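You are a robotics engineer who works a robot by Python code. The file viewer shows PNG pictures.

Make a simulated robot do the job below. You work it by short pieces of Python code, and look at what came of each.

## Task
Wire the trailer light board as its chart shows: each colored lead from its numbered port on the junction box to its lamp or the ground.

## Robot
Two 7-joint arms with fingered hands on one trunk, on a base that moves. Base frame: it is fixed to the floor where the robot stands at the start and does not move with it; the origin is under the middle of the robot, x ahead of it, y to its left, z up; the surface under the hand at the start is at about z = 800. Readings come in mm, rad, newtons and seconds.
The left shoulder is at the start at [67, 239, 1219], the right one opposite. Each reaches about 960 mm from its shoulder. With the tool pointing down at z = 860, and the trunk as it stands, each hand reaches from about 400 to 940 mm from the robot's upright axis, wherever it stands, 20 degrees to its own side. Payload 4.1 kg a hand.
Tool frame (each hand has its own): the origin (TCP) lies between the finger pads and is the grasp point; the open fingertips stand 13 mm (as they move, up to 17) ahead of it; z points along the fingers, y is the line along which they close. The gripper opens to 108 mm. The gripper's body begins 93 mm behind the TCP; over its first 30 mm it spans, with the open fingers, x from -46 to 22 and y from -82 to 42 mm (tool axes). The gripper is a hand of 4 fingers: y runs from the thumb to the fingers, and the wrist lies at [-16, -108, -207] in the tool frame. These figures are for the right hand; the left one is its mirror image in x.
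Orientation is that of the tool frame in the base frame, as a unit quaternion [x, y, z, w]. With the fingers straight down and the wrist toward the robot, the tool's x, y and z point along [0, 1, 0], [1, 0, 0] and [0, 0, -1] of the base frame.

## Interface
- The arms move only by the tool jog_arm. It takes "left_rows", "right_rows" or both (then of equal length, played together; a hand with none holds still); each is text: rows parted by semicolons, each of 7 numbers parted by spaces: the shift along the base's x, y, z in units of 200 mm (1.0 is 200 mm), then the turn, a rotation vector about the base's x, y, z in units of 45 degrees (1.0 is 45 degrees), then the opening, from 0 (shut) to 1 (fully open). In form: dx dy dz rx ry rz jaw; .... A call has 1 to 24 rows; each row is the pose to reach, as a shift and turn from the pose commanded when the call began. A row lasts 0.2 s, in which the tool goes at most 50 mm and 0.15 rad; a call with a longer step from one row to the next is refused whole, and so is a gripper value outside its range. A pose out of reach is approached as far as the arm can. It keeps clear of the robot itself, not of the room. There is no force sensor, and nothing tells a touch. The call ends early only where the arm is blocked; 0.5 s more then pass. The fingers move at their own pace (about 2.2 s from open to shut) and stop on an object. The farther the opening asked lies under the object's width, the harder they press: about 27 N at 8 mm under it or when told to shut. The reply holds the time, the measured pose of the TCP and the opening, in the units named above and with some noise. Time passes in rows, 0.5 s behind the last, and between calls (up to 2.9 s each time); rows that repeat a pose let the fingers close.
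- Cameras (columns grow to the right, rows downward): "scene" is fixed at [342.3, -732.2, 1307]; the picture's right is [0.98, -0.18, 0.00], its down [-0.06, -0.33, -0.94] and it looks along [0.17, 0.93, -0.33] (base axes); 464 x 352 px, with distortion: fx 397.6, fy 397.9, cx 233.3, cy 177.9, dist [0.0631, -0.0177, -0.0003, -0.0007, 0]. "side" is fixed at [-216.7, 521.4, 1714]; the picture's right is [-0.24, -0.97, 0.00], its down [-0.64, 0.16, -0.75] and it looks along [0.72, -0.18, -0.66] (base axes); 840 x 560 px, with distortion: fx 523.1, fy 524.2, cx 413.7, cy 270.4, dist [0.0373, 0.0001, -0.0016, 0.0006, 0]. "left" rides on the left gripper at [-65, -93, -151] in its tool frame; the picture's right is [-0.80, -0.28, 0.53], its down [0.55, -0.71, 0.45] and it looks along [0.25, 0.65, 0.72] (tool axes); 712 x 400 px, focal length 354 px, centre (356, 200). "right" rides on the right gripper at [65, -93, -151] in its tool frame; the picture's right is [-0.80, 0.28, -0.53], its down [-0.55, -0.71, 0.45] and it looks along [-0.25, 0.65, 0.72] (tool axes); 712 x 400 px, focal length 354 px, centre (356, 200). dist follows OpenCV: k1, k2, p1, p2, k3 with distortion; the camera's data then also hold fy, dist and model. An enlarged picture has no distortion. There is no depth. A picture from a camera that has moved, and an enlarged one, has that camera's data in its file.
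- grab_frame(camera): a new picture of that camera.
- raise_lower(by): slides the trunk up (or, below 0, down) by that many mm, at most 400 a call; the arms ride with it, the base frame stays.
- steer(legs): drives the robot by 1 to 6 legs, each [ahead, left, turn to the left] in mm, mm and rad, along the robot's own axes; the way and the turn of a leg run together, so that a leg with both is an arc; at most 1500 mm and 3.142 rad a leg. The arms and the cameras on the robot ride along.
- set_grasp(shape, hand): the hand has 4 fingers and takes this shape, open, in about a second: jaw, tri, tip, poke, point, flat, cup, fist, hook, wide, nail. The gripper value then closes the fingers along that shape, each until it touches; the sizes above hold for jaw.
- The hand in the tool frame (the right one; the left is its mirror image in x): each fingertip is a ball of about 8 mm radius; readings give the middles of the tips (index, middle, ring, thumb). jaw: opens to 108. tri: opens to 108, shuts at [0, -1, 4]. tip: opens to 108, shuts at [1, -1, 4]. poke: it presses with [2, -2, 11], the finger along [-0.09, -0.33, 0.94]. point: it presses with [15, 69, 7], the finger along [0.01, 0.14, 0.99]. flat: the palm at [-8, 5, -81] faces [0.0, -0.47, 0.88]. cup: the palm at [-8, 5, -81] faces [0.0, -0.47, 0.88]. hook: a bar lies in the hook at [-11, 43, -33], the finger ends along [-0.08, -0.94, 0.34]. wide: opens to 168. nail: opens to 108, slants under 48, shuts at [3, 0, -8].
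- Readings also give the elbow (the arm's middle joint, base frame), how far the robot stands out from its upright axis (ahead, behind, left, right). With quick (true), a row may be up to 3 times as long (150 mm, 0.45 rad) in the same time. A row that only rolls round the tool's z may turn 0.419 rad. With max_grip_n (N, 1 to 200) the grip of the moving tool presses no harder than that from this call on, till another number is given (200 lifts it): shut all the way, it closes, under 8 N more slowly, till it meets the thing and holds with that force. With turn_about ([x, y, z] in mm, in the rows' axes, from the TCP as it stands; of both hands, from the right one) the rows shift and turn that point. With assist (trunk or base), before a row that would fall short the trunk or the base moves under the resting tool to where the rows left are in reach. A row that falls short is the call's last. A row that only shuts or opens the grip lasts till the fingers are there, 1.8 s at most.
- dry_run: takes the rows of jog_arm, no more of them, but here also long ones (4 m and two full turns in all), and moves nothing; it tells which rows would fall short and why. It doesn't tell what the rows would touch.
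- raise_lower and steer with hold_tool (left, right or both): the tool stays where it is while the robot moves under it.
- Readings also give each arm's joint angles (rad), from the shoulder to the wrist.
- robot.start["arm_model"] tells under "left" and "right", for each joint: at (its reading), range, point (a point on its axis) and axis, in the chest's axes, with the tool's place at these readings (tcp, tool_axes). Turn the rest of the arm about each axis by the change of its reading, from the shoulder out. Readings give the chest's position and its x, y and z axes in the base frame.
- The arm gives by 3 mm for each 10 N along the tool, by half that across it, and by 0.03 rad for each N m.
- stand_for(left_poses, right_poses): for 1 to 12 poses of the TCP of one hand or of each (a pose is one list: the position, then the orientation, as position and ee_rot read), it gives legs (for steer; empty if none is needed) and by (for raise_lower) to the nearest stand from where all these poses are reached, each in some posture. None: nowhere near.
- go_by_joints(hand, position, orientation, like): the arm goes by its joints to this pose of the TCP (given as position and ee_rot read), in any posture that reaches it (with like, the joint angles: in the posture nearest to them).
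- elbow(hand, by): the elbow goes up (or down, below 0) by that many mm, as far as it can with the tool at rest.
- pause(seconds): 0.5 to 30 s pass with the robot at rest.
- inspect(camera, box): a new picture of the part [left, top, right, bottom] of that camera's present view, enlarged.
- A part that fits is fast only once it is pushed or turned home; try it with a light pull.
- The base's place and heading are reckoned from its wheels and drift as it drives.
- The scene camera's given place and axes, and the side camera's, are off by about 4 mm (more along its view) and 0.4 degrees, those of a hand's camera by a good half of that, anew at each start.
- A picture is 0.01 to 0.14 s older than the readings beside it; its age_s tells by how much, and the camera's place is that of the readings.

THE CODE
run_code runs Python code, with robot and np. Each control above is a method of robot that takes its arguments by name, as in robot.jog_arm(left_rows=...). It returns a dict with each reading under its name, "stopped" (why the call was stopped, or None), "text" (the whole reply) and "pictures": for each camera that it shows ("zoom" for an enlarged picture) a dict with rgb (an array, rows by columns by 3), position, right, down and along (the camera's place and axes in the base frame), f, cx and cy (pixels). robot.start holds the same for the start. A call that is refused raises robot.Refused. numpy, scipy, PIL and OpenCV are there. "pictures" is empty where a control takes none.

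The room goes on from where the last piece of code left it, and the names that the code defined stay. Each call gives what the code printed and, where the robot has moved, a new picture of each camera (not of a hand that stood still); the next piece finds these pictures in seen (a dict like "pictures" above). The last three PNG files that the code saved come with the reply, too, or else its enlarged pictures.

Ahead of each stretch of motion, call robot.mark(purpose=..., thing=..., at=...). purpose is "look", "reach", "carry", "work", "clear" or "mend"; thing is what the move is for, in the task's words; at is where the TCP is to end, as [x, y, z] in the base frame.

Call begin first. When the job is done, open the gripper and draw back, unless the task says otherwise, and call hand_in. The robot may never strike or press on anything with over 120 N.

Request:
begin()

```text
The code runs in /workdir/runs/start0.
clock: 0.0
left_position: [418.7, 529.2, 1274.7]
left_ee_rot: [0.707, 0.707, -0.001, -0.001]
left_width: 107.9
left_shape: jaw
left_fingertips: [[-8.9, 61.3, 3.9], [10.0, 62.0, 4.1], [28.3, 62.2, 0.1], [6.6, -61.2, 2.4]]
left_joint angles: [-0.124, 1.567, 0.956, 2.114, 1.688, -1.723, 0.524]
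left_elbow: [73.5, 625.7, 1240.8]
right_position: [675.5, 16.0, 1271.2]
right_ee_rot: [0.707, 0.707, 0.0, -0.001]
right_width: 107.5
right_shape: jaw
right_fingertips: [[9.3, 60.9, 3.3], [-10.3, 61.7, 4.4], [-27.8, 62.2, -0.3], [-7.8, -61.4, 1.3]]
right_joint angles: [1.778, 0.616, -0.935, 1.283, -1.974, 1.693, -2.182]
right_elbow: [450.2, -292.7, 1359.2]
trunk travel left (down, up): [-725.0, 215.0]
robot x, y, heading: [0.4, 0.2, 0.001]
stands out: [756.0, 289.0, 695.0, 372.0]
chest position: [4.5, 2.7, 1218.3]
chest axes: [[1.0, 0.0, -0.0034], [0.0, 1.0, -0.002], [0.0034, 0.002, 1.0]]
at 0 s; pictures: scene, right, left, side
```

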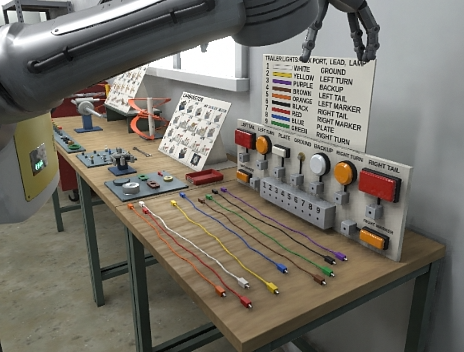

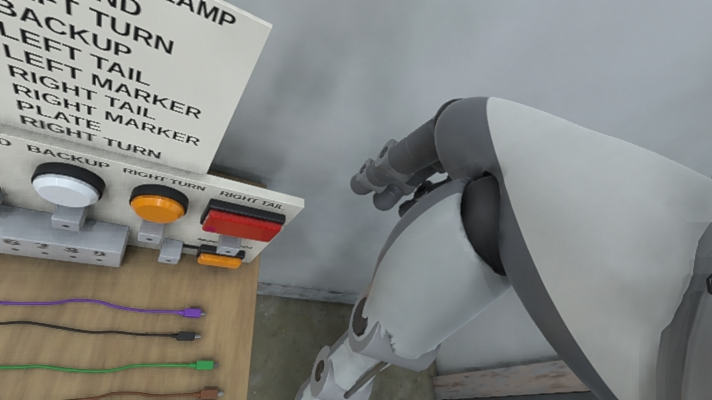

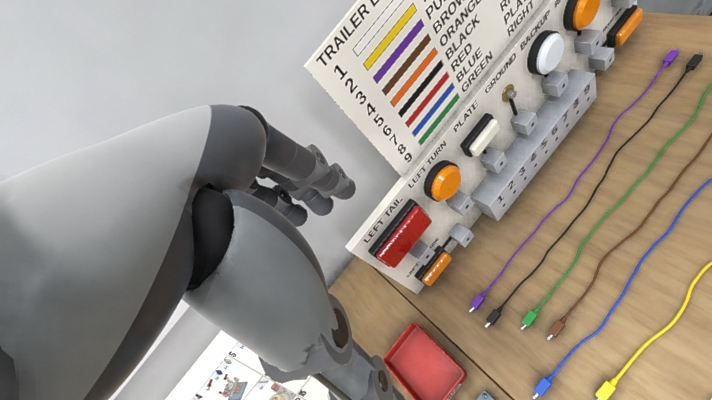

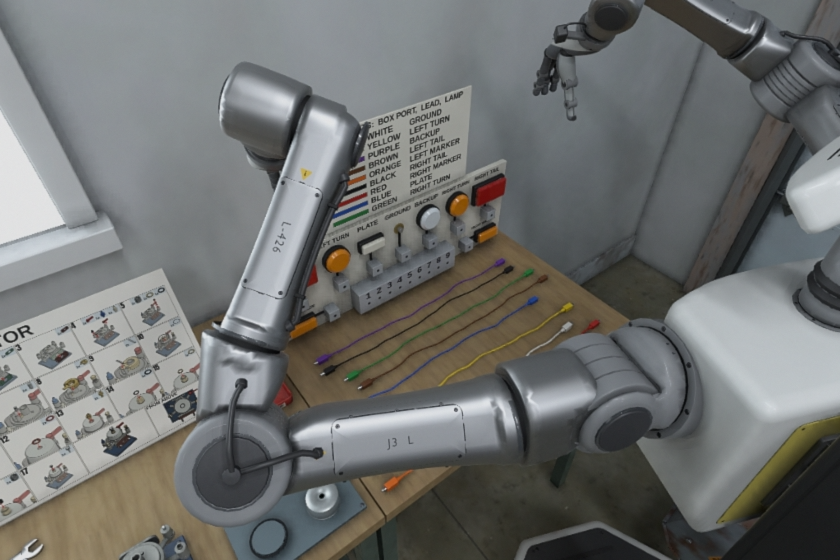

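```python
import json
print({k:v for k,v in robot.start.items() if k not in('pictures','text')})
for k,v in robot.start['pictures'].items():
    print(k,{a:b for a,b in v.items() if a!='rgb'})
from PIL import Image
def Z(cam,box,name=None):
    r=robot.inspect(camera=cam,box=box)
    p=r['pictures']['zoom']
    print({a:b for a,b in p.items() if a!='rgb'}, p['rgb'].shape)
    if name: Image.fromarray(p['rgb']).save(name)
    return p
a=Z('scene',[225,40,425,270],'a.png')
b=Z('scene',[110,170,360,320],'b.png')
c=Z('side',[280,150,520,370],'c.png')
```

```text
{'stopped': None, 'clock': 0.0, 'left_position': [418.7, 529.2, 1274.7], 'left_ee_rot': [0.707, 0.707, -0.001, -0.001], 'left_width': 107.9, 'left_shape': 'jaw', 'left_fingertips': [[-8.9, 61.3, 3.9], [10.0, 62.0, 4.1], [28.3, 62.2, 0.1], [6.6, -61.2, 2.4]], 'left_joint angles': [-0.124, 1.567, 0.956, 2.114, 1.688, -1.723, 0.524], 'left_elbow': [73.5, 625.7, 1240.8], 'right_position': [675.5, 16.0, 1271.2], 'right_ee_rot': [0.707, 0.707, 0.0, -0.001], 'right_width': 107.5, 'right_shape': 'jaw', 'right_fingertips': [[9.3, 60.9, 3.3], [-10.3, 61.7, 4.4], [-27.8, 62.2, -0.3], [-7.8, -61.4, 1.3]], 'right_joint angles': [1.778, 0.616, -0.935, 1.283, -1.974, 1.693, -2.182], 'right_elbow': [450.2, -292.7, 1359.2], 'trunk travel left (down, up)': [-725.0, 215.0], 'robot x, y, heading': [0.4, 0.2, 0.001], 'stands out': [756.0, 289.0, 695.0, 372.0], 'chest position': [4.5, 2.7, 1218.3], 'chest axes': [[1.0, 0.0, -0.0034], [0.0, 1.0, -0.002], [0.0034, 0.002, 1.0]], 'arm_model': {'left': {'at': [-0.12374, 1.56713, 0.95679, 2.11394, 1.68738, -1.72351, 0.52308], 'range': [[-1.15192, 2.96706], [-0.40143, 2.56563], [-2.56563, 2.56563], [0.03491, 2.51327], [-2.86234, 2.86234], [-2.00713, 2.00713], [-3.00197, 3.00197]], 'point': [[65.8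, 163.2, 0.9], [63.1, 236.7, 1.2], [58.9, 351.5, 1.2], [70.0, 620.1, 24.8], [142.1, 595.1, 104.5], [300.1, 540.3, 267.7], [333.4, 540.4, 224.0]], 'axis': [[0.001, -0.9547, -0.2974], [0.9928, 0.0367, -0.1144], [0.0369, -0.9993, -0.0004], [0.7455, 0.0278, -0.6659], [-0.5888, 0.4957, -0.6385], [-0.3969, -0.8654, -0.3059], [-0.6065, -0.0029, 0.7951]], 'slides': [False, False, False, False, False, False, False], 'tcp': [409.5, 524.8, 61.3], 'tool_axes': [[-0.0003, 1.0, 0.0034], [1.0, 0.0003, 0.0058], [0.0058, 0.0034, -1.0]]}, 'right': {'at': [1.77832, 0.6154, -0.93497, 1.28317, -1.97327, 1.69297, -2.18219], 'range': [[-1.15192, 2.96706], [-0.40143, 2.56563], [-2.56563, 2.56563], [0.03491, 2.51327], [-2.86234, 2.86234], [-2.00713, 2.00713], [-3.00197, 3.00197]], 'point': [[65.8, -168.1, 0.2], [87.0, -234.0, 25.2], [193.8, -261.5, 57.5], [446.6, -296.6, 145.0], [513.7, -226.3, 197.1], [556.4, -6.6, 264.7], [589.7, -6.5, 220.9]], 'axis': [[-0.001, -0.9559, 0.2936], [0.2093, -0.2873, -0.9347], [0.9293, -0.239, 0.2816], [-0.3491, -0.3197, 0.8809], [0.3792, 0.8115, 0.4447], [-0.6517, 0.5754, -0.4942], [0.6057, 0.0027, -0.7957]], 'slides': [False, False, False, False, False, False, False], 'tcp': [665.6, 10.3, 58.3], 'tool_axes': [[-0.0003, 1.0, 0.0032], [1.0, 0.0003, 0.0049], [0.0049, 0.0032, -1.0]]}}}
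scene {'position': array([ 342.3, -732.2, 1307. ]), 'right': array([ 0.9833, -0.182 ,  0.    ]), 'down': array([-0.0603, -0.326 , -0.9434]), 'along': array([ 0.1717,  0.9277, -0.3315]), 'f': 397.6, 'cx': 233.3, 'cy': 177.9, 'fy': 397.9, 'dist': array([ 0.0631, -0.0177, -0.0003, -0.0007,  0.    ]), 'model': 'radial', 'age_s': 0.083}
right {'position': array([ 580.8,   78.5, 1421.2]), 'right': array([ 0.2856, -0.796 ,  0.5336]), 'down': array([-0.7052, -0.5517, -0.4454]), 'along': array([ 0.6489, -0.2492, -0.7189]), 'f': 353.8, 'cx': 356.0, 'cy': 200.0, 'age_s': 0.016}
left {'position': array([ 323.9,  467.2, 1425.9]), 'right': array([-0.2834, -0.7981, -0.5317]), 'down': array([-0.7066,  0.5485, -0.447 ]), 'along': array([ 0.6484,  0.2491, -0.7194]), 'f': 353.8, 'cx': 356.0, 'cy': 200.0, 'age_s': 0.019}
side {'position': array([-216.7,  521.4, 1714. ]), 'right': array([-0.2442, -0.9697,  0.    ]), 'down': array([-0.6447,  0.1624, -0.747 ]), 'along': array([ 0.7243, -0.1824, -0.6649]), 'f': 523.1, 'cx': 413.7, 'cy': 270.4, 'fy': 524.2, 'dist': array([ 0.0373,  0.0001, -0.0016,  0.0006,  0.    ]), 'model': 'radial', 'age_s': 0.106}
{'position': array([ 342.3, -732.2, 1307. ]), 'right': array([ 0.9833, -0.182 ,  0.    ]), 'down': array([-0.0603, -0.326 , -0.9434]), 'along': array([ 0.1717,  0.9277, -0.3315]), 'f': 616.7, 'cx': 107.1, 'cy': 212.0, 'age_s': 0.083} (354, 464, 3)
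{'position': array([ 342.3, -732.2, 1307. ]), 'right': array([ 0.9833, -0.182 ,  0.    ]), 'down': array([-0.0603, -0.326 , -0.9434]), 'along': array([ 0.1717,  0.9277, -0.3315]), 'f': 742.2, 'cx': 228.6, 'cy': 52.9, 'age_s': 0.083} (354, 464, 3)
{'position': array([-216.7,  521.4, 1714. ]), 'right': array([-0.2442, -0.9697,  0.    ]), 'down': array([-0.6447,  0.1624, -0.747 ]), 'along': array([ 0.7243, -0.1824, -0.6649]), 'f': 1346.9, 'cx': 455.0, 'cy': 308.4, 'age_s': 0.106} (564, 840, 3)
at 0 s; pictures: a.png, b.png, c.png
```

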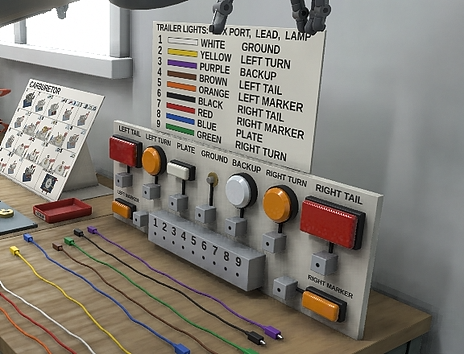

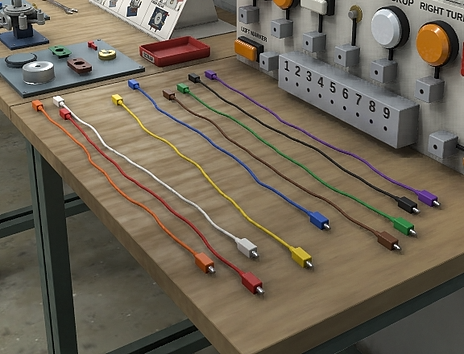

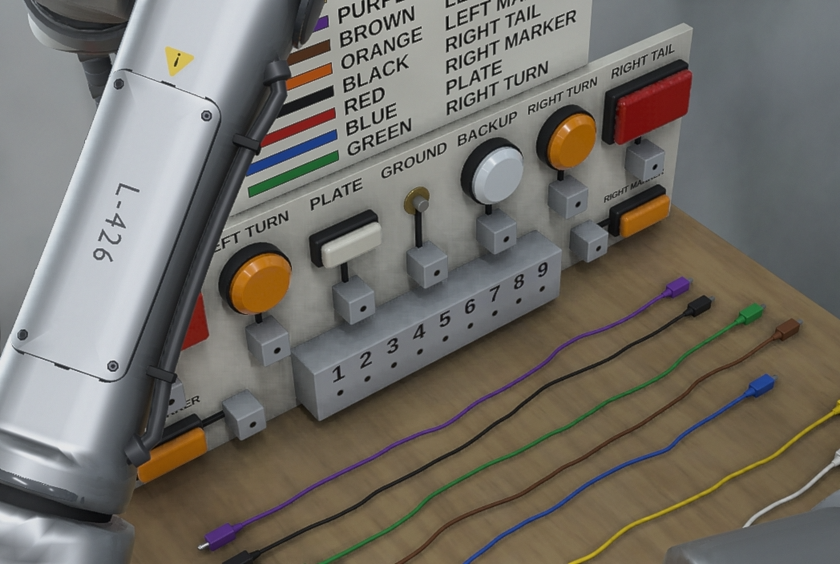

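```python
a=Z('scene',[258,50,378,160],'a.png')
b=Z('right',[0,0,320,200],'b.png')
c=Z('left',[300,0,620,180],'c.png')
```

```text
{'position': array([ 342.3, -732.2, 1307. ]), 'right': array([ 0.9833, -0.182 ,  0.    ]), 'down': array([-0.0603, -0.326 , -0.9434]), 'along': array([ 0.1717,  0.9277, -0.3315]), 'f': 1290.8, 'cx': -41.3, 'cy': 411.9, 'age_s': 0.083} (354, 464, 3)
{'position': array([ 580.8,   78.5, 1421.2]), 'right': array([ 0.2856, -0.796 ,  0.5336]), 'down': array([-0.7052, -0.5517, -0.4454]), 'along': array([ 0.6489, -0.2492, -0.7189]), 'f': 707.6, 'cx': 712.0, 'cy': 400.0, 'age_s': 0.016} (400, 712, 3)
{'position': array([ 323.9,  467.2, 1425.9]), 'right': array([-0.2834, -0.7981, -0.5317]), 'down': array([-0.7066,  0.5485, -0.447 ]), 'along': array([ 0.6484,  0.2491, -0.7194]), 'f': 786.2, 'cx': 124.9, 'cy': 444.4, 'age_s': 0.019} (400, 712, 3)
at 0 s; pictures: a.png, b.png, c.png
```

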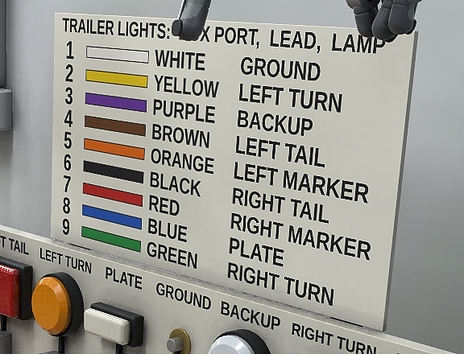

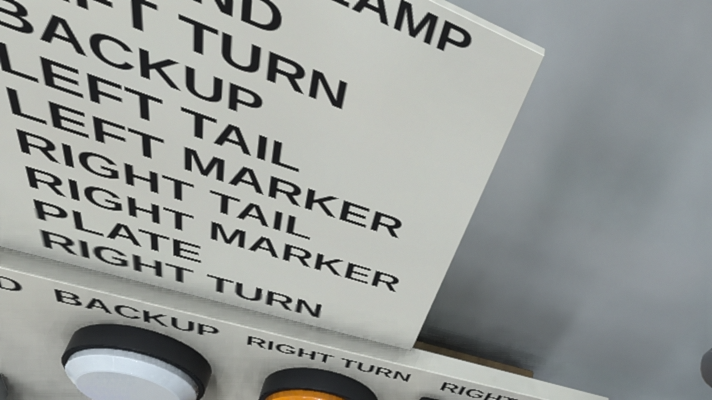

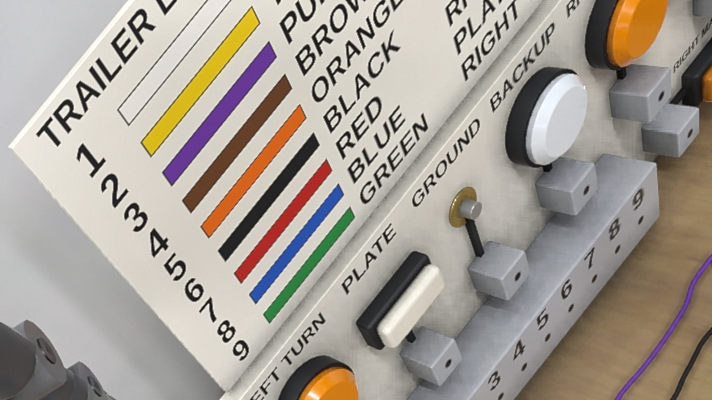

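```python
a=Z('left',[440,260,640,400],'a.png')
b=Z('right',[130,280,290,400],'b.png')
c=Z('scene',[290,235,368,295],'c.png')
```

```text
{'position': array([ 323.9,  467.2, 1425.9]), 'right': array([-0.2834, -0.7981, -0.5317]), 'down': array([-0.7066,  0.5485, -0.447 ]), 'along': array([ 0.6484,  0.2491, -0.7194]), 'f': 1010.8, 'cx': -169.7, 'cy': -171.4, 'age_s': 0.019} (400, 712, 3)
{'position': array([ 580.8,   78.5, 1421.2]), 'right': array([ 0.2856, -0.796 ,  0.5336]), 'down': array([-0.7052, -0.5517, -0.4454]), 'along': array([ 0.6489, -0.2492, -0.7189]), 'f': 1179.3, 'cx': 842.7, 'cy': -266.7, 'age_s': 0.016} (400, 712, 3)
{'position': array([ 342.3, -732.2, 1307. ]), 'right': array([ 0.9833, -0.182 ,  0.    ]), 'down': array([-0.0603, -0.326 , -0.9434]), 'along': array([ 0.1717,  0.9277, -0.3315]), 'f': 2362.2, 'cx': -332.7, 'cy': -336.5, 'age_s': 0.083} (354, 464, 3)
at 0 s; pictures: a.png, b.png, c.png
```

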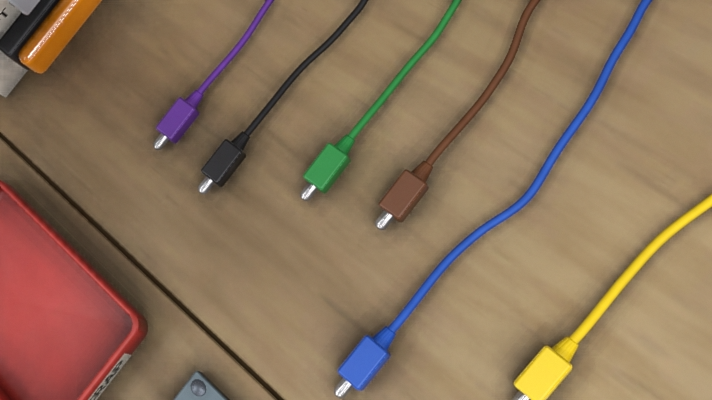

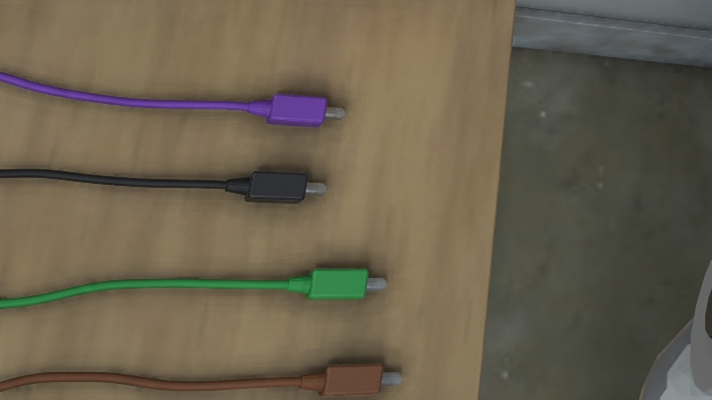

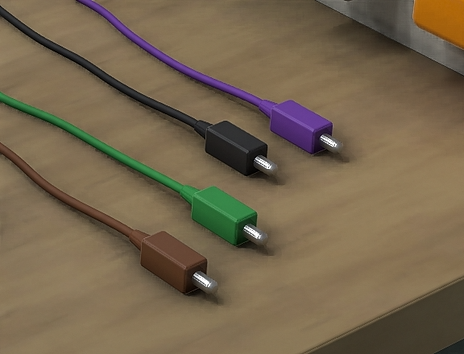

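```python
import cv2, pickle
from scipy.spatial.transform import Rotation as Rot
from scipy.optimize import least_squares
np.set_printoptions(precision=2,suppress=True,linewidth=150)
PICS={}
def Z(cam,box,name=None,up=1):
    r=robot.inspect(camera=cam,box=[int(round(x)) for x in box])
    p=r['pictures']['zoom']; p['cam']=cam
    if name:
        PICS[name]=p
        im=Image.fromarray(p['rgb'])
        if up!=1: im=im.resize((im.width*up,im.height*up),Image.LANCZOS)
        im.save(name+'.png')
    return p
def camR(p):
    R=np.array([p['right'],p['down'],p['along']],float)
    u,s,vt=np.linalg.svd(R); return u@vt
def proj(p,X):
    X=np.atleast_2d(np.array(X,float)); c=(X-p['position'])@camR(p).T
    x=c[:,0]/c[:,2]; y=c[:,1]/c[:,2]
    if 'dist' in p:
        k1,k2,p1,p2,k3=p['dist']; r2=x*x+y*y; d=1+k1*r2+k2*r2*r2+k3*r2**3
        x,y=x*d+2*p1*x*y+p2*(r2+2*x*x), y*d+p1*(r2+2*y*y)+2*p2*x*y
    return np.c_[p['f']*x+p['cx'],p.get('fy',p['f'])*y+p['cy']]
def ray(p,uv):
    if 'dist' in p:
        K=np.array([[p['f'],0,p['cx']],[0,p['fy'],p['cy']],[0,0,1]])
        x,y=cv2.undistortPoints(np.array([[uv]],float),K,np.array(p['dist']))[0,0]
    else: x=(uv[0]-p['cx'])/p['f']; y=(uv[1]-p['cy'])/p['f']
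    d=camR(p).T@np.array([x,y,1.]); return np.array(p['position'],float),d/np.linalg.norm(d)
def onz(p,uv,z):
    o,d=ray(p,uv); return o+d*(z-o[2])/d[2]
def tri(*obs):
    A=np.zeros((3,3));b=np.zeros(3);rs=[ray(p,uv) for p,uv in obs]
    for o,d in rs:
        M=np.eye(3)-np.outer(d,d);A+=M;b+=M@o
    X=np.linalg.solve(A,b)
    return X,[float(np.linalg.norm(np.cross(X-o,d))) for o,d in rs]
S0=robot.start['pictures']
Z('scene',[232,150,312,211],'s1',2)
Z('scene',[270,170,350,231],'s2',2)
Z('scene',[325,185,405,246],'s3',2)
```

```text
at 0 s; pictures: s1.png, s2.png, s3.png
```

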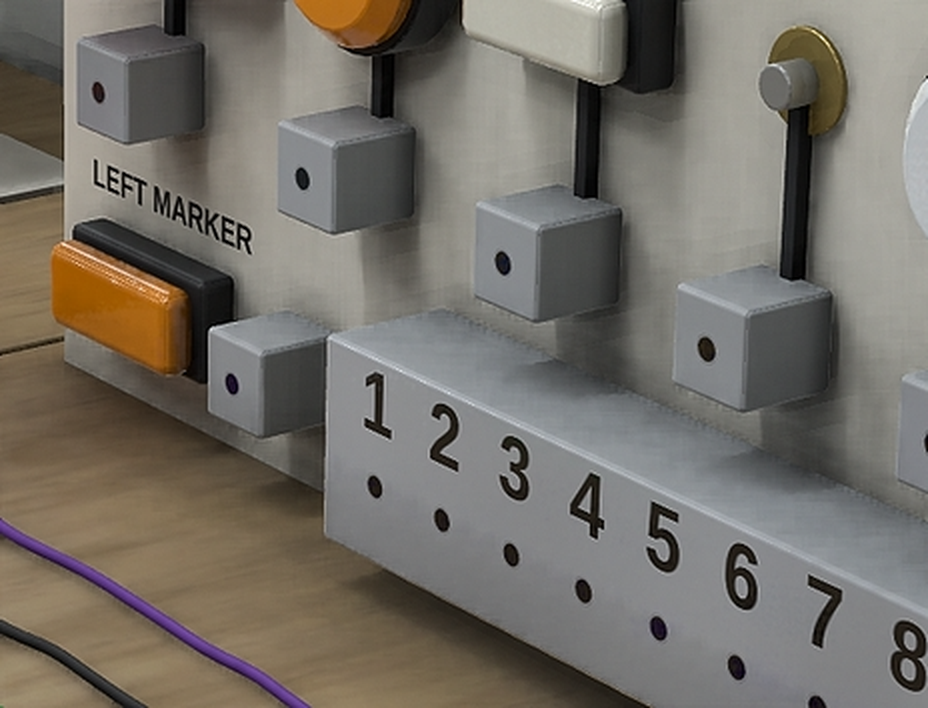

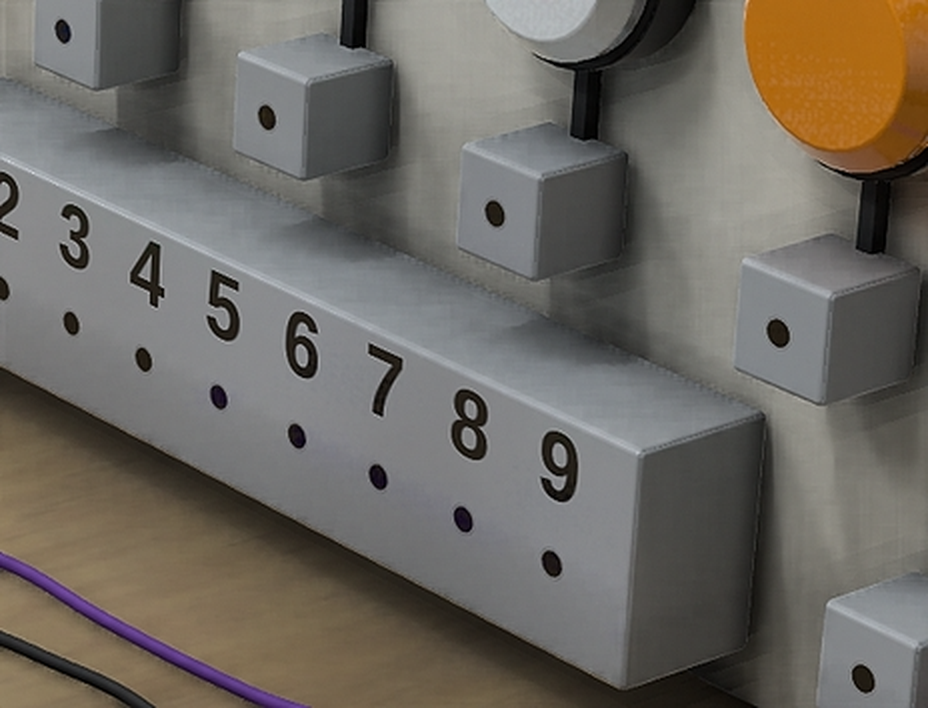

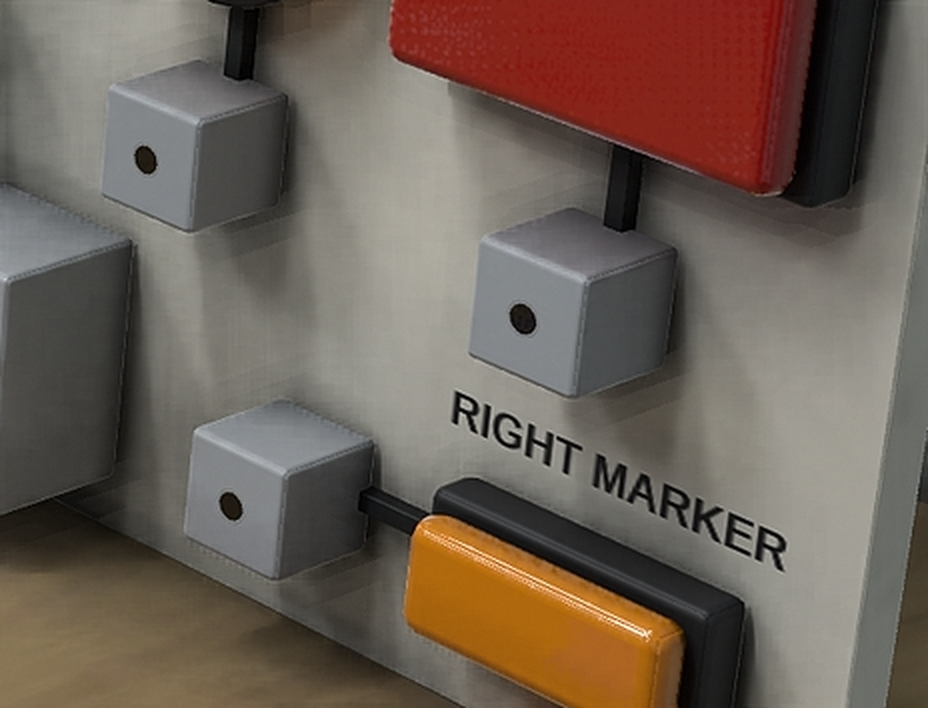

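```python
Z('side',[322,235,462,328],'d1')
Z('side',[385,185,525,278],'d2')
Z('left',[390,130,600,290],'l1')
```

```text
at 0 s; pictures: d1.png, d2.png, l1.png
```

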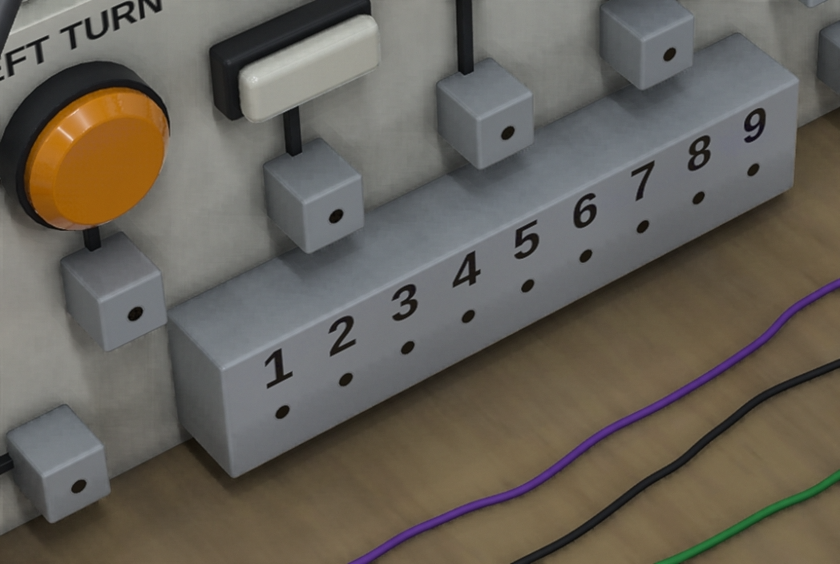

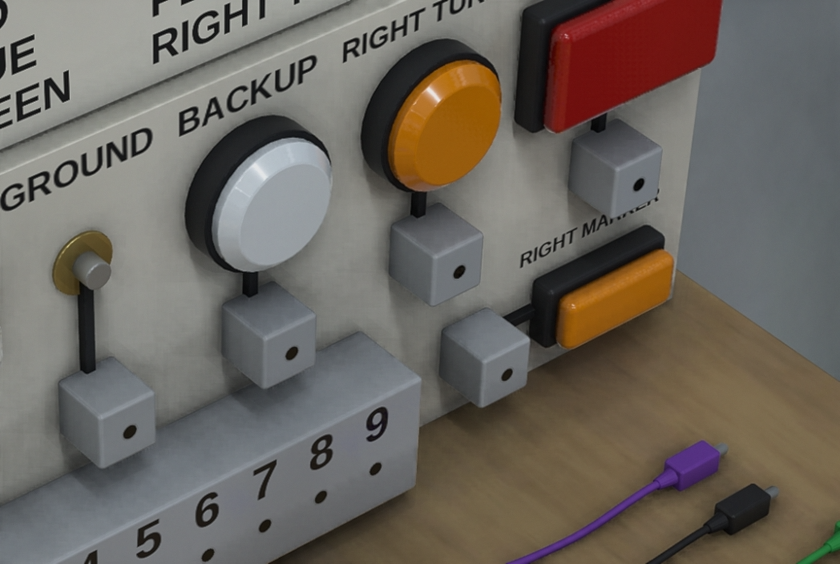

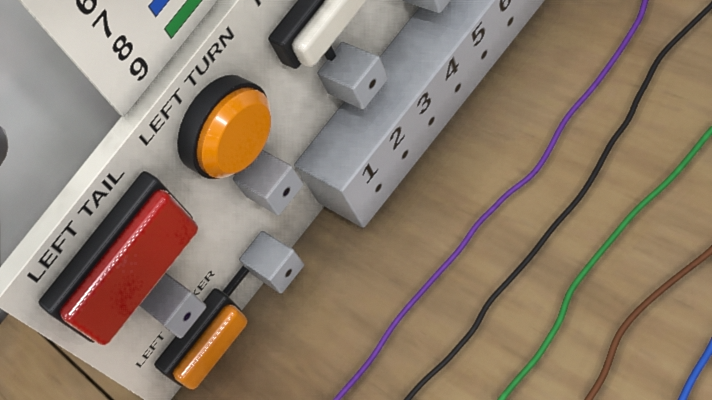

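```python
Z('left',[400,185,545,266],'l2')
Z('left',[480,30,660,160],'l3')
Z('right',[0,180,260,290],'r1')
```

```text
at 0 s; pictures: l2.png, l3.png, r1.png
```

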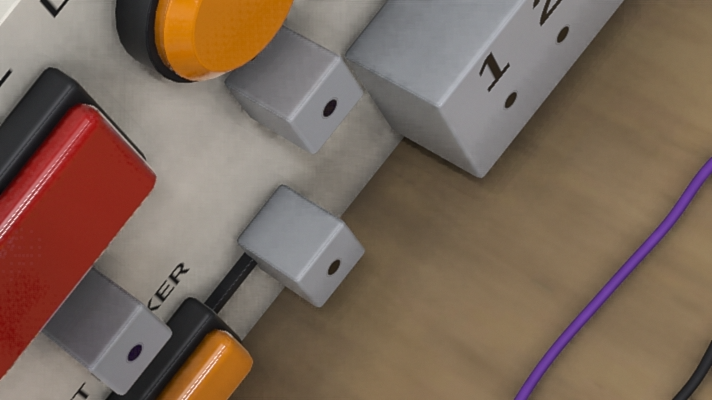

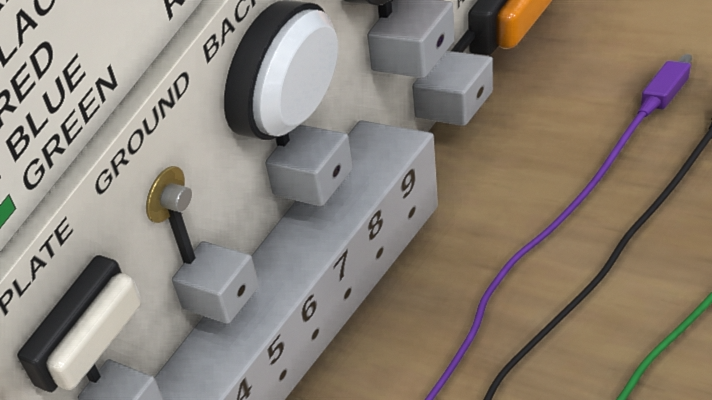

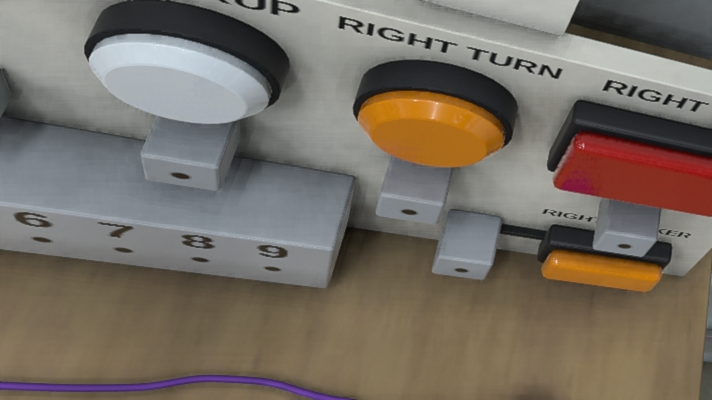

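```python
def blob(p,uv,r=9,dbg=False):
    g=p['rgb'].astype(float).mean(2); u,v=uv
    for _ in range(3):
        u0,v0=int(round(u)),int(round(v))
        ys,xs=np.mgrid[max(v0-r,0):min(v0+r+1,g.shape[0]),max(u0-r,0):min(u0+r+1,g.shape[1])]
        w=g[ys,xs]; m=(xs-u)**2+(ys-v)**2<=r*r
        hi=np.percentile(w[m],75); lo=w[m].min()
        ww=np.clip((hi-w)/(hi-lo)-0.3,0,0.4)*m
        u,v=(ww*xs).sum()/ww.sum(),(ww*ys).sum()/ww.sum()
    return np.array([u+0.5,v+0.5])
raw={
's1':(2,7,dict(LTAIL=(98,91),LTURN=(303,178),PLATE=(503,263),GND=(706,349),LMARK=(232,384),p1=(375,486),p2=(442,520),p3=(511,554),p4=(584,590),p5=(658,628),p6=(737,667))),
's2':(2,8,dict(PLATE=(63,31),GND=(266,118),BACK=(494,214),RTURN=(778,333),RMARK=(863,678),p3=(71,323),p4=(143,359),p5=(219,397),p6=(297,436),p7=(378,477),p8=(463,519),p9=(552,564))),
's3':(2,10,dict(RTURN=(146,160),RTAIL=(523,319),RMARK=(231,506))),
'd1':(1,11,dict(LTURN=(136,314),PLATE=(336,216),GND=(507,133),BACK=(669,54),LMARK=(78,486),p1=(282,412),p2=(345,380),p3=(408,347),p4=(468,316),p5=(528,286),p6=(586,256),p7=(643,227),p8=(698,198),p9=(753,170))),
'd2':(1,10,dict(GND=(129,432),BACK=(292,353),RTURN=(459,272),RTAIL=(638,185),RMARK=(507,374),p7=(265,525),p8=(321,497),p9=(375,469))),
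'l1':(1,6,dict(PLATE=(371,83),p3=(431,121),p4=(457,88),p5=(484,56))),
'l2':(1,11,dict(LTAIL=(134,353),LMARK=(334,267),LTURN=(329,108),p1=(511,100),p2=(562,34))),
'l3':(1,7,dict(GND=(241,290),BACK=(336,171),RTURN=(439,41),RMARK=(481,92),p5=(283,375),p6=(315,334),p7=(347,294),p8=(379,253),p9=(412,213))),
'r1':(1,11,dict(BACK=(181,175),RTURN=(409,212),RMARK=(460,269),RTAIL=(624,245),p6=(42,239),p7=(124,250),p8=(200,259),p9=(273,269))),
}
OBS=[]
for n,(s,r,d) in raw.items():
    for k,uv in d.items():
        uv0=np.array(uv)/s; b=blob(PICS[n],uv0,r)
        if np.linalg.norm(b-uv0)>2.5: print('far',n,k,b,uv0); b=uv0+0.5
        OBS.append((n,k,b))
names=sorted({k for _,k,_ in OBS})
X0={}
for k in names:
    X,e=tri(*[(PICS[n],uv) for n,kk,uv in OBS if kk==k]); X0[k]=X; print(k,X,np.round(e,1))
```

```text
far r1 RMARK [459.87 278.2 ] [460. 269.]
far r1 RTAIL [622.97 255.75] [624. 245.]
BACK [737.48 232.93 914.72] [5.2 2.  1.9 5.5 2.3]
GND [708.16 308.19 914.46] [4.  4.  2.8 2.6 6.7]
LMARK [628.74 498.35 841.79] [6.3 4.6 6.7]
LTAIL [603.63 567.99 911.69] [5.4 5.4]
LTURN [641.72 467.99 913.11] [5.5 4.2 6.1]
PLATE [677.45 384.89 914.03] [3.9 3.8 4.2 6.7]
RMARK [785.56 120.77 844.26] [4.2 4.2 2.9 6.  2.9]
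RTAIL [811.39  55.41 917.44] [3.1 1.2 2.6]
RTURN [773.05 150.79 915.37] [3.9 3.9 2.4 5.4 3.1]
p1 [650.35 415.28 839.98] [6.  4.2 6.4]
p2 [661.87 387.61 840.06] [5.9 4.1 6.3]
p3 [674.66 359.96 840.87] [4.3 4.3 4.6 7.4]
p4 [686.17 332.31 840.94] [4.3 4.2 4.5 7.3]
p5 [696.81 305.8  840.09] [5.4 5.3 5.  5.5 5.5]
p6 [707.68 276.55 841.56] [5.  4.9 3.3 6.7 3.7]
p7 [717.81 248.4  841.37] [6.1 2.2 2.1 6.2 2.2]
p8 [729.32 220.91 841.5 ] [5.9 2.2 2.1 6.2 2.1]
p9 [740.83 193.37 841.61] [5.8 2.2 2.  6.  2. ]
at 0 s; pictures: none, as the robot has not moved
```

```python
Z('scene',[290,235,368,295],'sp1',2)
Z('scene',[210,258,296,323],'sp2',2)
Z('scene',[120,172,236,230],'sp3',2)
```

```text
at 0 s; pictures: sp1.png, sp2.png, sp3.png
```

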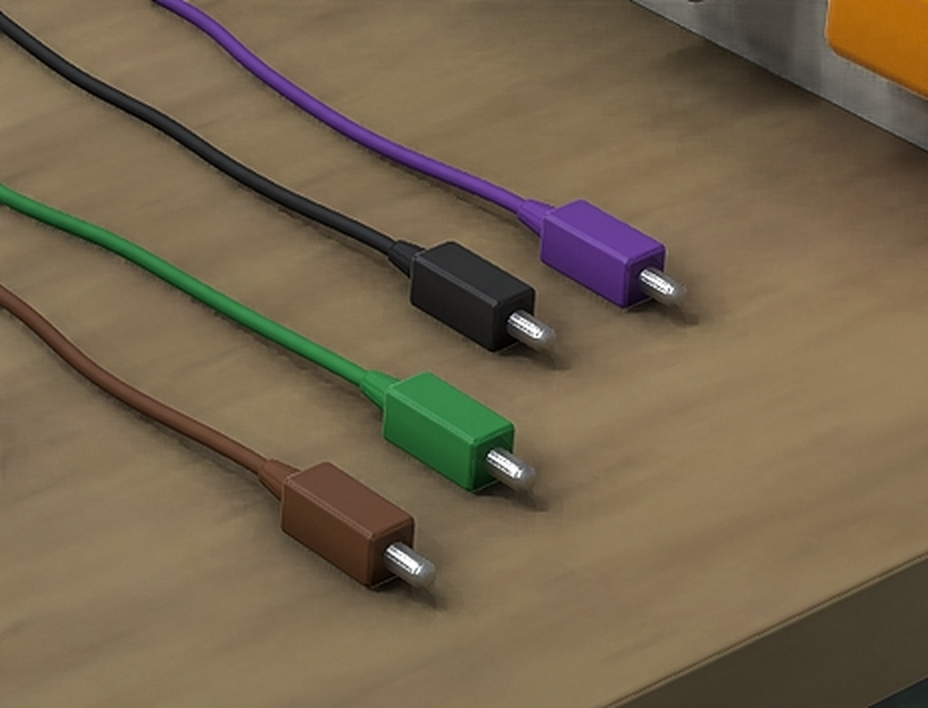

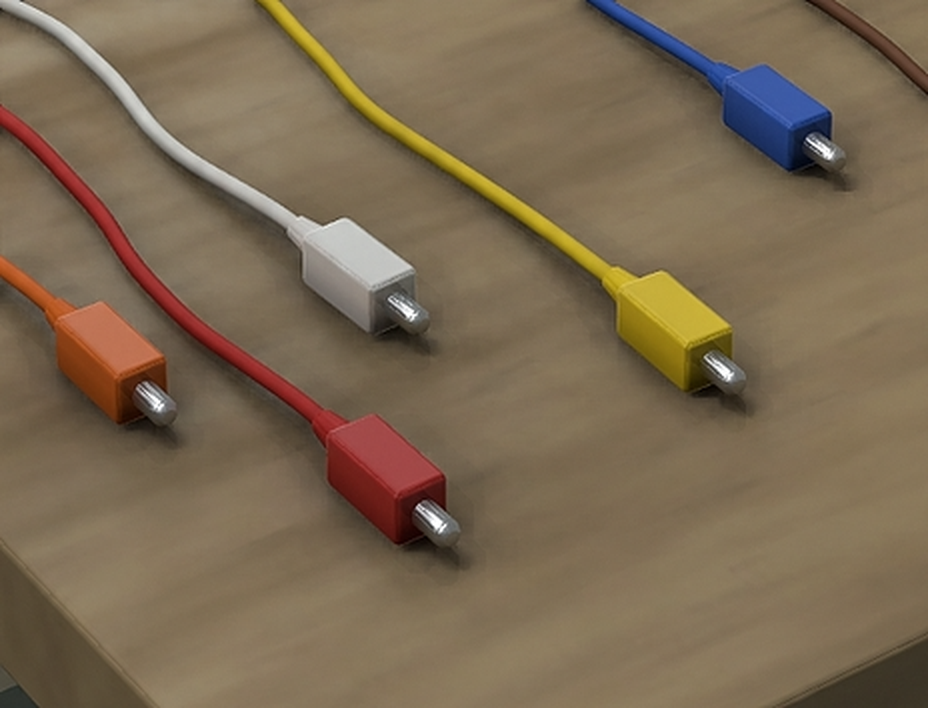

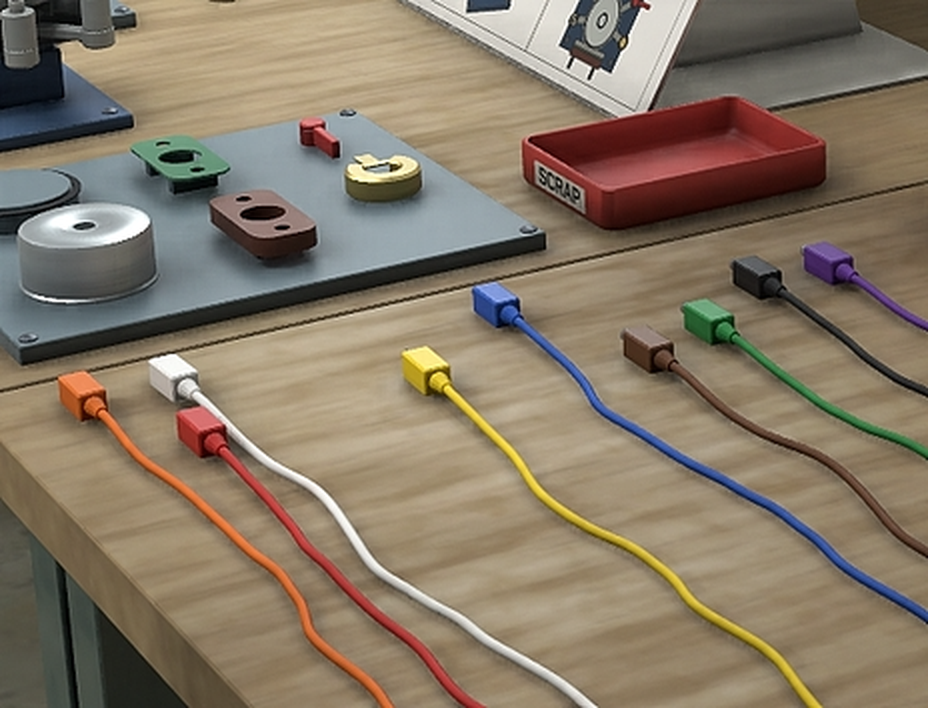

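```python
Z('left',[455,280,580,350],'lp1')
Z('right',[130,300,290,400],'rp1')
Z('side',[480,245,620,338],'dp1')
```

```text
at 0 s; pictures: lp1.png, rp1.png, dp1.png
```

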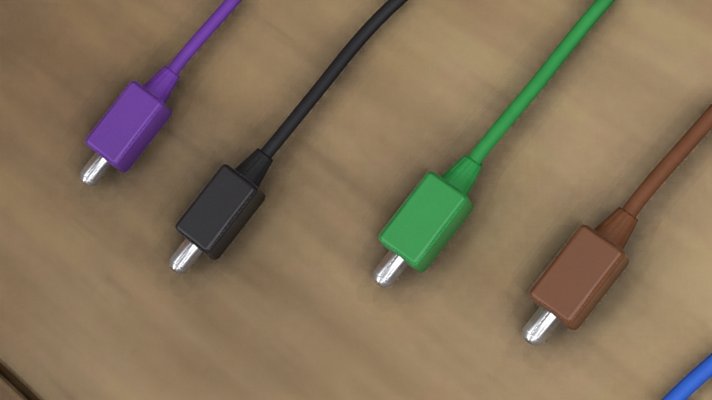

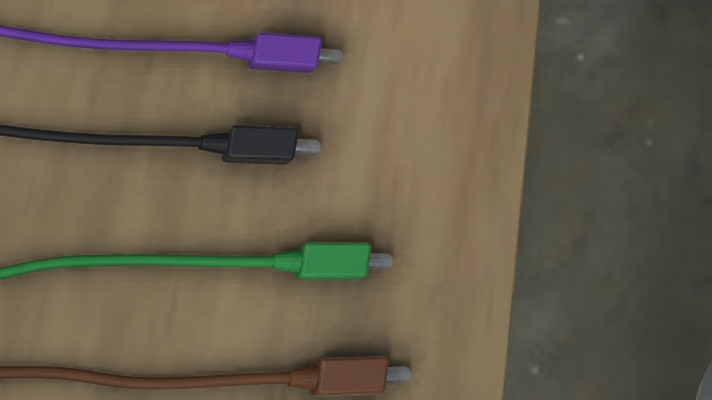

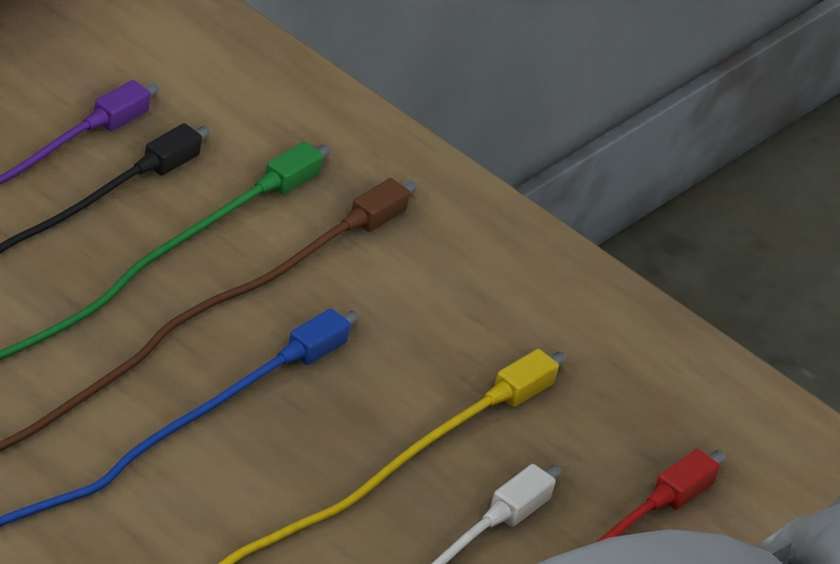

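```python
OBS=[o for o in OBS if not(o[0]=='r1' and o[1] in('RMARK','RTAIL'))]
OBS+=[('r1','RMARK',blob(PICS['r1'],(460,269),6)),('r1','RTAIL',blob(PICS['r1'],(624,245),6))]
print(OBS[-2:])
rawp={'sp1':(2,dict(purpleR=(603,234),blackR=(473,276),greenR=(449.5,408.5),brownR=(347.5,500.5))),
'sp2':(2,dict(blueR=(777.5,97),yellowR=(674,309),whiteR=(358.5,253),redR=(386,455),orangeR=(110,339))),
'sp3':(2,dict(purpleL=(828,250),blackL=(757,264),greenL=(708,307),brownL=(648,334),blueL=(497,291),yellowL=(426,355),whiteL=(174,362),redL=(202,416),orangeL=(82,380))),
'lp1':(1,dict(purpleL=(127,123),blackL=(218.5,209),greenL=(423,217.5),brownL=(578,273.5))),
'rp1':(1,dict(purpleR=(286.5,50),blackR=(262,142.5),greenR=(336,260),brownR=(354,375.5))),
'dp1':(1,dict(purpleR=(123,98),blackR=(173,142),greenR=(296,160),brownR=(382,197),blueR=(321,328),yellowR=(528,370),whiteR=(525,487),redR=(689,471)))}
POBS=[(n,k,np.array(uv)/s) for n,(s,d) in rawp.items() for k,uv in d.items()]
pn=sorted({k for _,k,_ in POBS})
cams=['scene','side','left','right']
lampn=[k for k in names if k[0]!='p']
def corr(p,c):
    # c: 3 shift (camera axes), 3 rot (camera axes)
    R=camR(p); q=dict(p); q['position']=p['position']+R.T@c[:3]
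    R2=Rot.from_rotvec(c[3:]).as_matrix().T@R
    q['right'],q['down'],q['along']=R2; return q
def unpack(x):
    C={c:x[6*i:6*i+6] for i,c in enumerate(cams)}
    ox,oy,oz,th,pitch,dl,zt=x[24:31]
    n=np.array([np.cos(th),np.sin(th),0]); v=np.array([-np.sin(th),np.cos(th),0]); o=np.array([ox,oy,oz])
    P={f'p{i}':o+v*pitch*(5-i) for i in range(1,10)}
    for i,k in enumerate(lampn): P[k]=o+n*dl+v*x[31+2*i]+np.array([0,0,x[32+2*i]])
    j=31+2*len(lampn)
    for i,k in enumerate(pn): P[k]=np.array([x[j+2*i],x[j+2*i+1],zt])
    return C,P
def res(x):
    C,P=unpack(x); r=[]
    cp={n:corr(PICS[n],C[PICS[n]['cam']]) for n in set([o[0] for o in OBS+POBS])}
    for n,k,uv in OBS: r+=list((proj(cp[n],P[k])[0]-uv)/0.5)
    for n,k,uv in POBS: r+=list((proj(cp[n],P[k])[0]-uv)/1.5)
    for c in cams:
        s=1 if c in('scene','side') else 0.55
        r+=list(C[c][:3]/(np.array([2.5,2.5,4])*s))+list(C[c][3:]/(0.0045*s))
    return np.array(r)
th=0.387;v=np.array([-np.sin(th),np.cos(th),0])
x0=[0]*24+list(X0['p5'])+[th,30,10,812]
for k in lampn: x0+=[(X0[k]-X0['p5'])@v,X0[k][2]-X0['p5'][2]]
for k in pn:
    n,_,uv=[o for o in POBS if o[1]==k][0]; x0+=list(onz(PICS[n],uv,812)[:2])
sol=least_squares(res,np.array(x0,float),x_scale='jac')
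C,P=unpack(sol.x); print(sol.cost,len(sol.fun)); cov=np.linalg.inv(sol.jac.T@sol.jac); sd=np.sqrt(np.diag(cov))
print(sol.x[24:31],np.degrees(sol.x[27]),sd[24:31])
for c in cams: print(c,C[c][:3],np.degrees(C[c][3:]))
th=sol.x[27]; BN=np.array([np.cos(th),np.sin(th),0]); BV=np.array([-np.sin(th),np.cos(th),0]); BO=P['p5'].copy()
for k in P: d=P[k]-BO; print(k,P[k],'n,v,z',np.round([d@BN,d@BV,d[2]],1))
print(np.round(sol.fun[:2*len(OBS)]*0.5,1))
```

```text
[('r1', 'RMARK', array([461.2 , 270.35])), ('r1', 'RTAIL', array([624.34, 246.23]))]
16.089302892334334 240
[692.66 307.22 841.75   0.4   29.86  11.98 814.77] 22.873978631256414 [1.53 1.2  2.02 0.   0.08 0.1  2.02]
scene [-1.59 -0.72 -5.57] [-0.07 -0.37  0.12]
side [-1.79  1.22 -2.16] [-0.02 -0.15  0.17]
left [ 1.81 -1.16  2.3 ] [ 0.1   0.01 -0.18]
right [-0.93 -1.25 -2.53] [ 0.06 -0.04  0.15]
p1 [646.23 417.26 841.75] n,v,z [ -0.  119.4   0. ]
p2 [657.84 389.75 841.75] n,v,z [ 0.  89.6  0. ]
p3 [669.44 362.24 841.75] n,v,z [ 0.  59.7  0. ]
p4 [681.05 334.73 841.75] n,v,z [-0.  29.9  0. ]
p5 [692.66 307.22 841.75] n,v,z [0. 0. 0.]
p6 [704.26 279.7  841.75] n,v,z [  0.  -29.9   0. ]
p7 [715.87 252.19 841.75] n,v,z [ -0.  -59.7   0. ]
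p8 [727.48 224.68 841.75] n,v,z [ -0.  -89.6   0. ]
p9 [739.08 197.17 841.75] n,v,z [   0.  -119.4    0. ]
BACK [735.41 236.71 915.32] n,v,z [ 12.  -81.6  73.6]
GND [703.67 311.93 915.33] n,v,z [12.   0.1 73.6]
LMARK [624.38 499.88 843.67] n,v,z [ 12.  204.1   1.9]
LTAIL [597.28 564.11 915.27] n,v,z [ 12.  273.8  73.5]
LTURN [637.12 469.67 915.26] n,v,z [ 12.  171.3  73.5]
PLATE [671.94 387.14 915.27] n,v,z [12.  81.7 73.5]
RMARK [782.99 123.92 843.85] n,v,z [  12.  -204.     2.1]
RTAIL [810.04  59.79 915.44] n,v,z [  12.  -273.6   73.7]
RTURN [770.22 154.18 915.4 ] n,v,z [  12.  -171.2   73.7]
blackL [500.35 532.39 814.77] n,v,z [-89.7 282.2 -27. ]
blackR [708.81  39.85 814.77] n,v,z [ -89.  -252.6  -27. ]
blueL [389.65 524.85 814.77] n,v,z [-194.6  318.3  -27. ]
blueR [587.92  25.07 814.77] n,v,z [-206.2 -219.2  -27. ]
brownL [446.71 461.72 814.77] n,v,z [-166.6  238.   -27. ]
brownR [654.26 -31.75 814.77] n,v,z [-167.1 -297.4  -27. ]
greenL [474.64 486.55 814.77] n,v,z [-131.2  250.   -27. ]
greenR [684.74  -5.91 814.77] n,v,z [-129.  -285.4  -27. ]
orangeL [223.69 459.85 814.77] n,v,z [-372.8  322.9  -27. ]
orangeR [436.06 -34.56 814.77] n,v,z [-369.3 -215.2  -27. ]
purpleL [533.06 542.89 814.77] n,v,z [-55.4 279.2 -27. ]
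purpleR [741.29  50.39 814.77] n,v,z [ -55.  -255.5  -27. ]
redL [271.1  415.37 814.77] n,v,z [-346.4  263.5  -27. ]
redR [481.07 -79.69 814.77] n,v,z [-345.3 -274.2  -27. ]
whiteL [258.65 471.7  814.77] n,v,z [-335.9  320.3  -27. ]
whiteR [489.04 -15.09 814.77] n,v,z [-312.9 -217.8  -27. ]
yellowL [357.68 460.23 814.77] n,v,z [-249.2  271.2  -27. ]
yellowR [545.87 -44.74 814.77] n,v,z [-272.  -267.2  -27. ]
[ 0.1 -0.2  0.1 -0.1  0.1  0.   0.1 -0.  -0.  -0.  -0.  -0.1 -0.1 -0.  -0.   0.1 -0.2  0.1 -0.   0.2 -0.1  0.2  0.1 -0.2  0.1 -0.2  0.3  0.   0.1
 -0.   0.   0.1 -0.  -0.1 -0.1 -0.2 -0.  -0.1 -0.1  0.1 -0.   0.  -0.   0.2 -0.   0.2  0.1 -0.1 -0.1 -0.1 -0.  -0.   0.   0.1 -0.   0.1 -0.1 -0.2
 -0.2 -0.2  0.   0.1  0.  -0.1 -0.1 -0.1 -0.1 -0.1 -0.1 -0.1 -0.1 -0.1 -0.1 -0.1 -0.2 -0.1 -0.2 -0.2 -0.2 -0.2  0.1  0.3  0.2  0.2  0.2  0.1  0.1
  0.   0.   0.   0.2  0.3  0.2  0.3  0.2  0.2  0.1  0.1  0.  -0.   0.1 -0.1  0.1 -0.1  0.1  0.1 -0.  -0.1  0.1  0.  -0.1 -0.  -0.  -0.1  0.   0.
  0.   0.  -0.   0.1 -0.3  0.   0.  -0.   0.   0.  -0.  -0.   0.1 -0.1  0.  -0.  -0.1 -0.1 -0.1 -0.   0.1  0.1  0.  -0.1  0.1  0.  -0.  -0.1  0.2
 -0.2 -0.   0.1]
at 0 s; pictures: none, as the robot has not moved
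```

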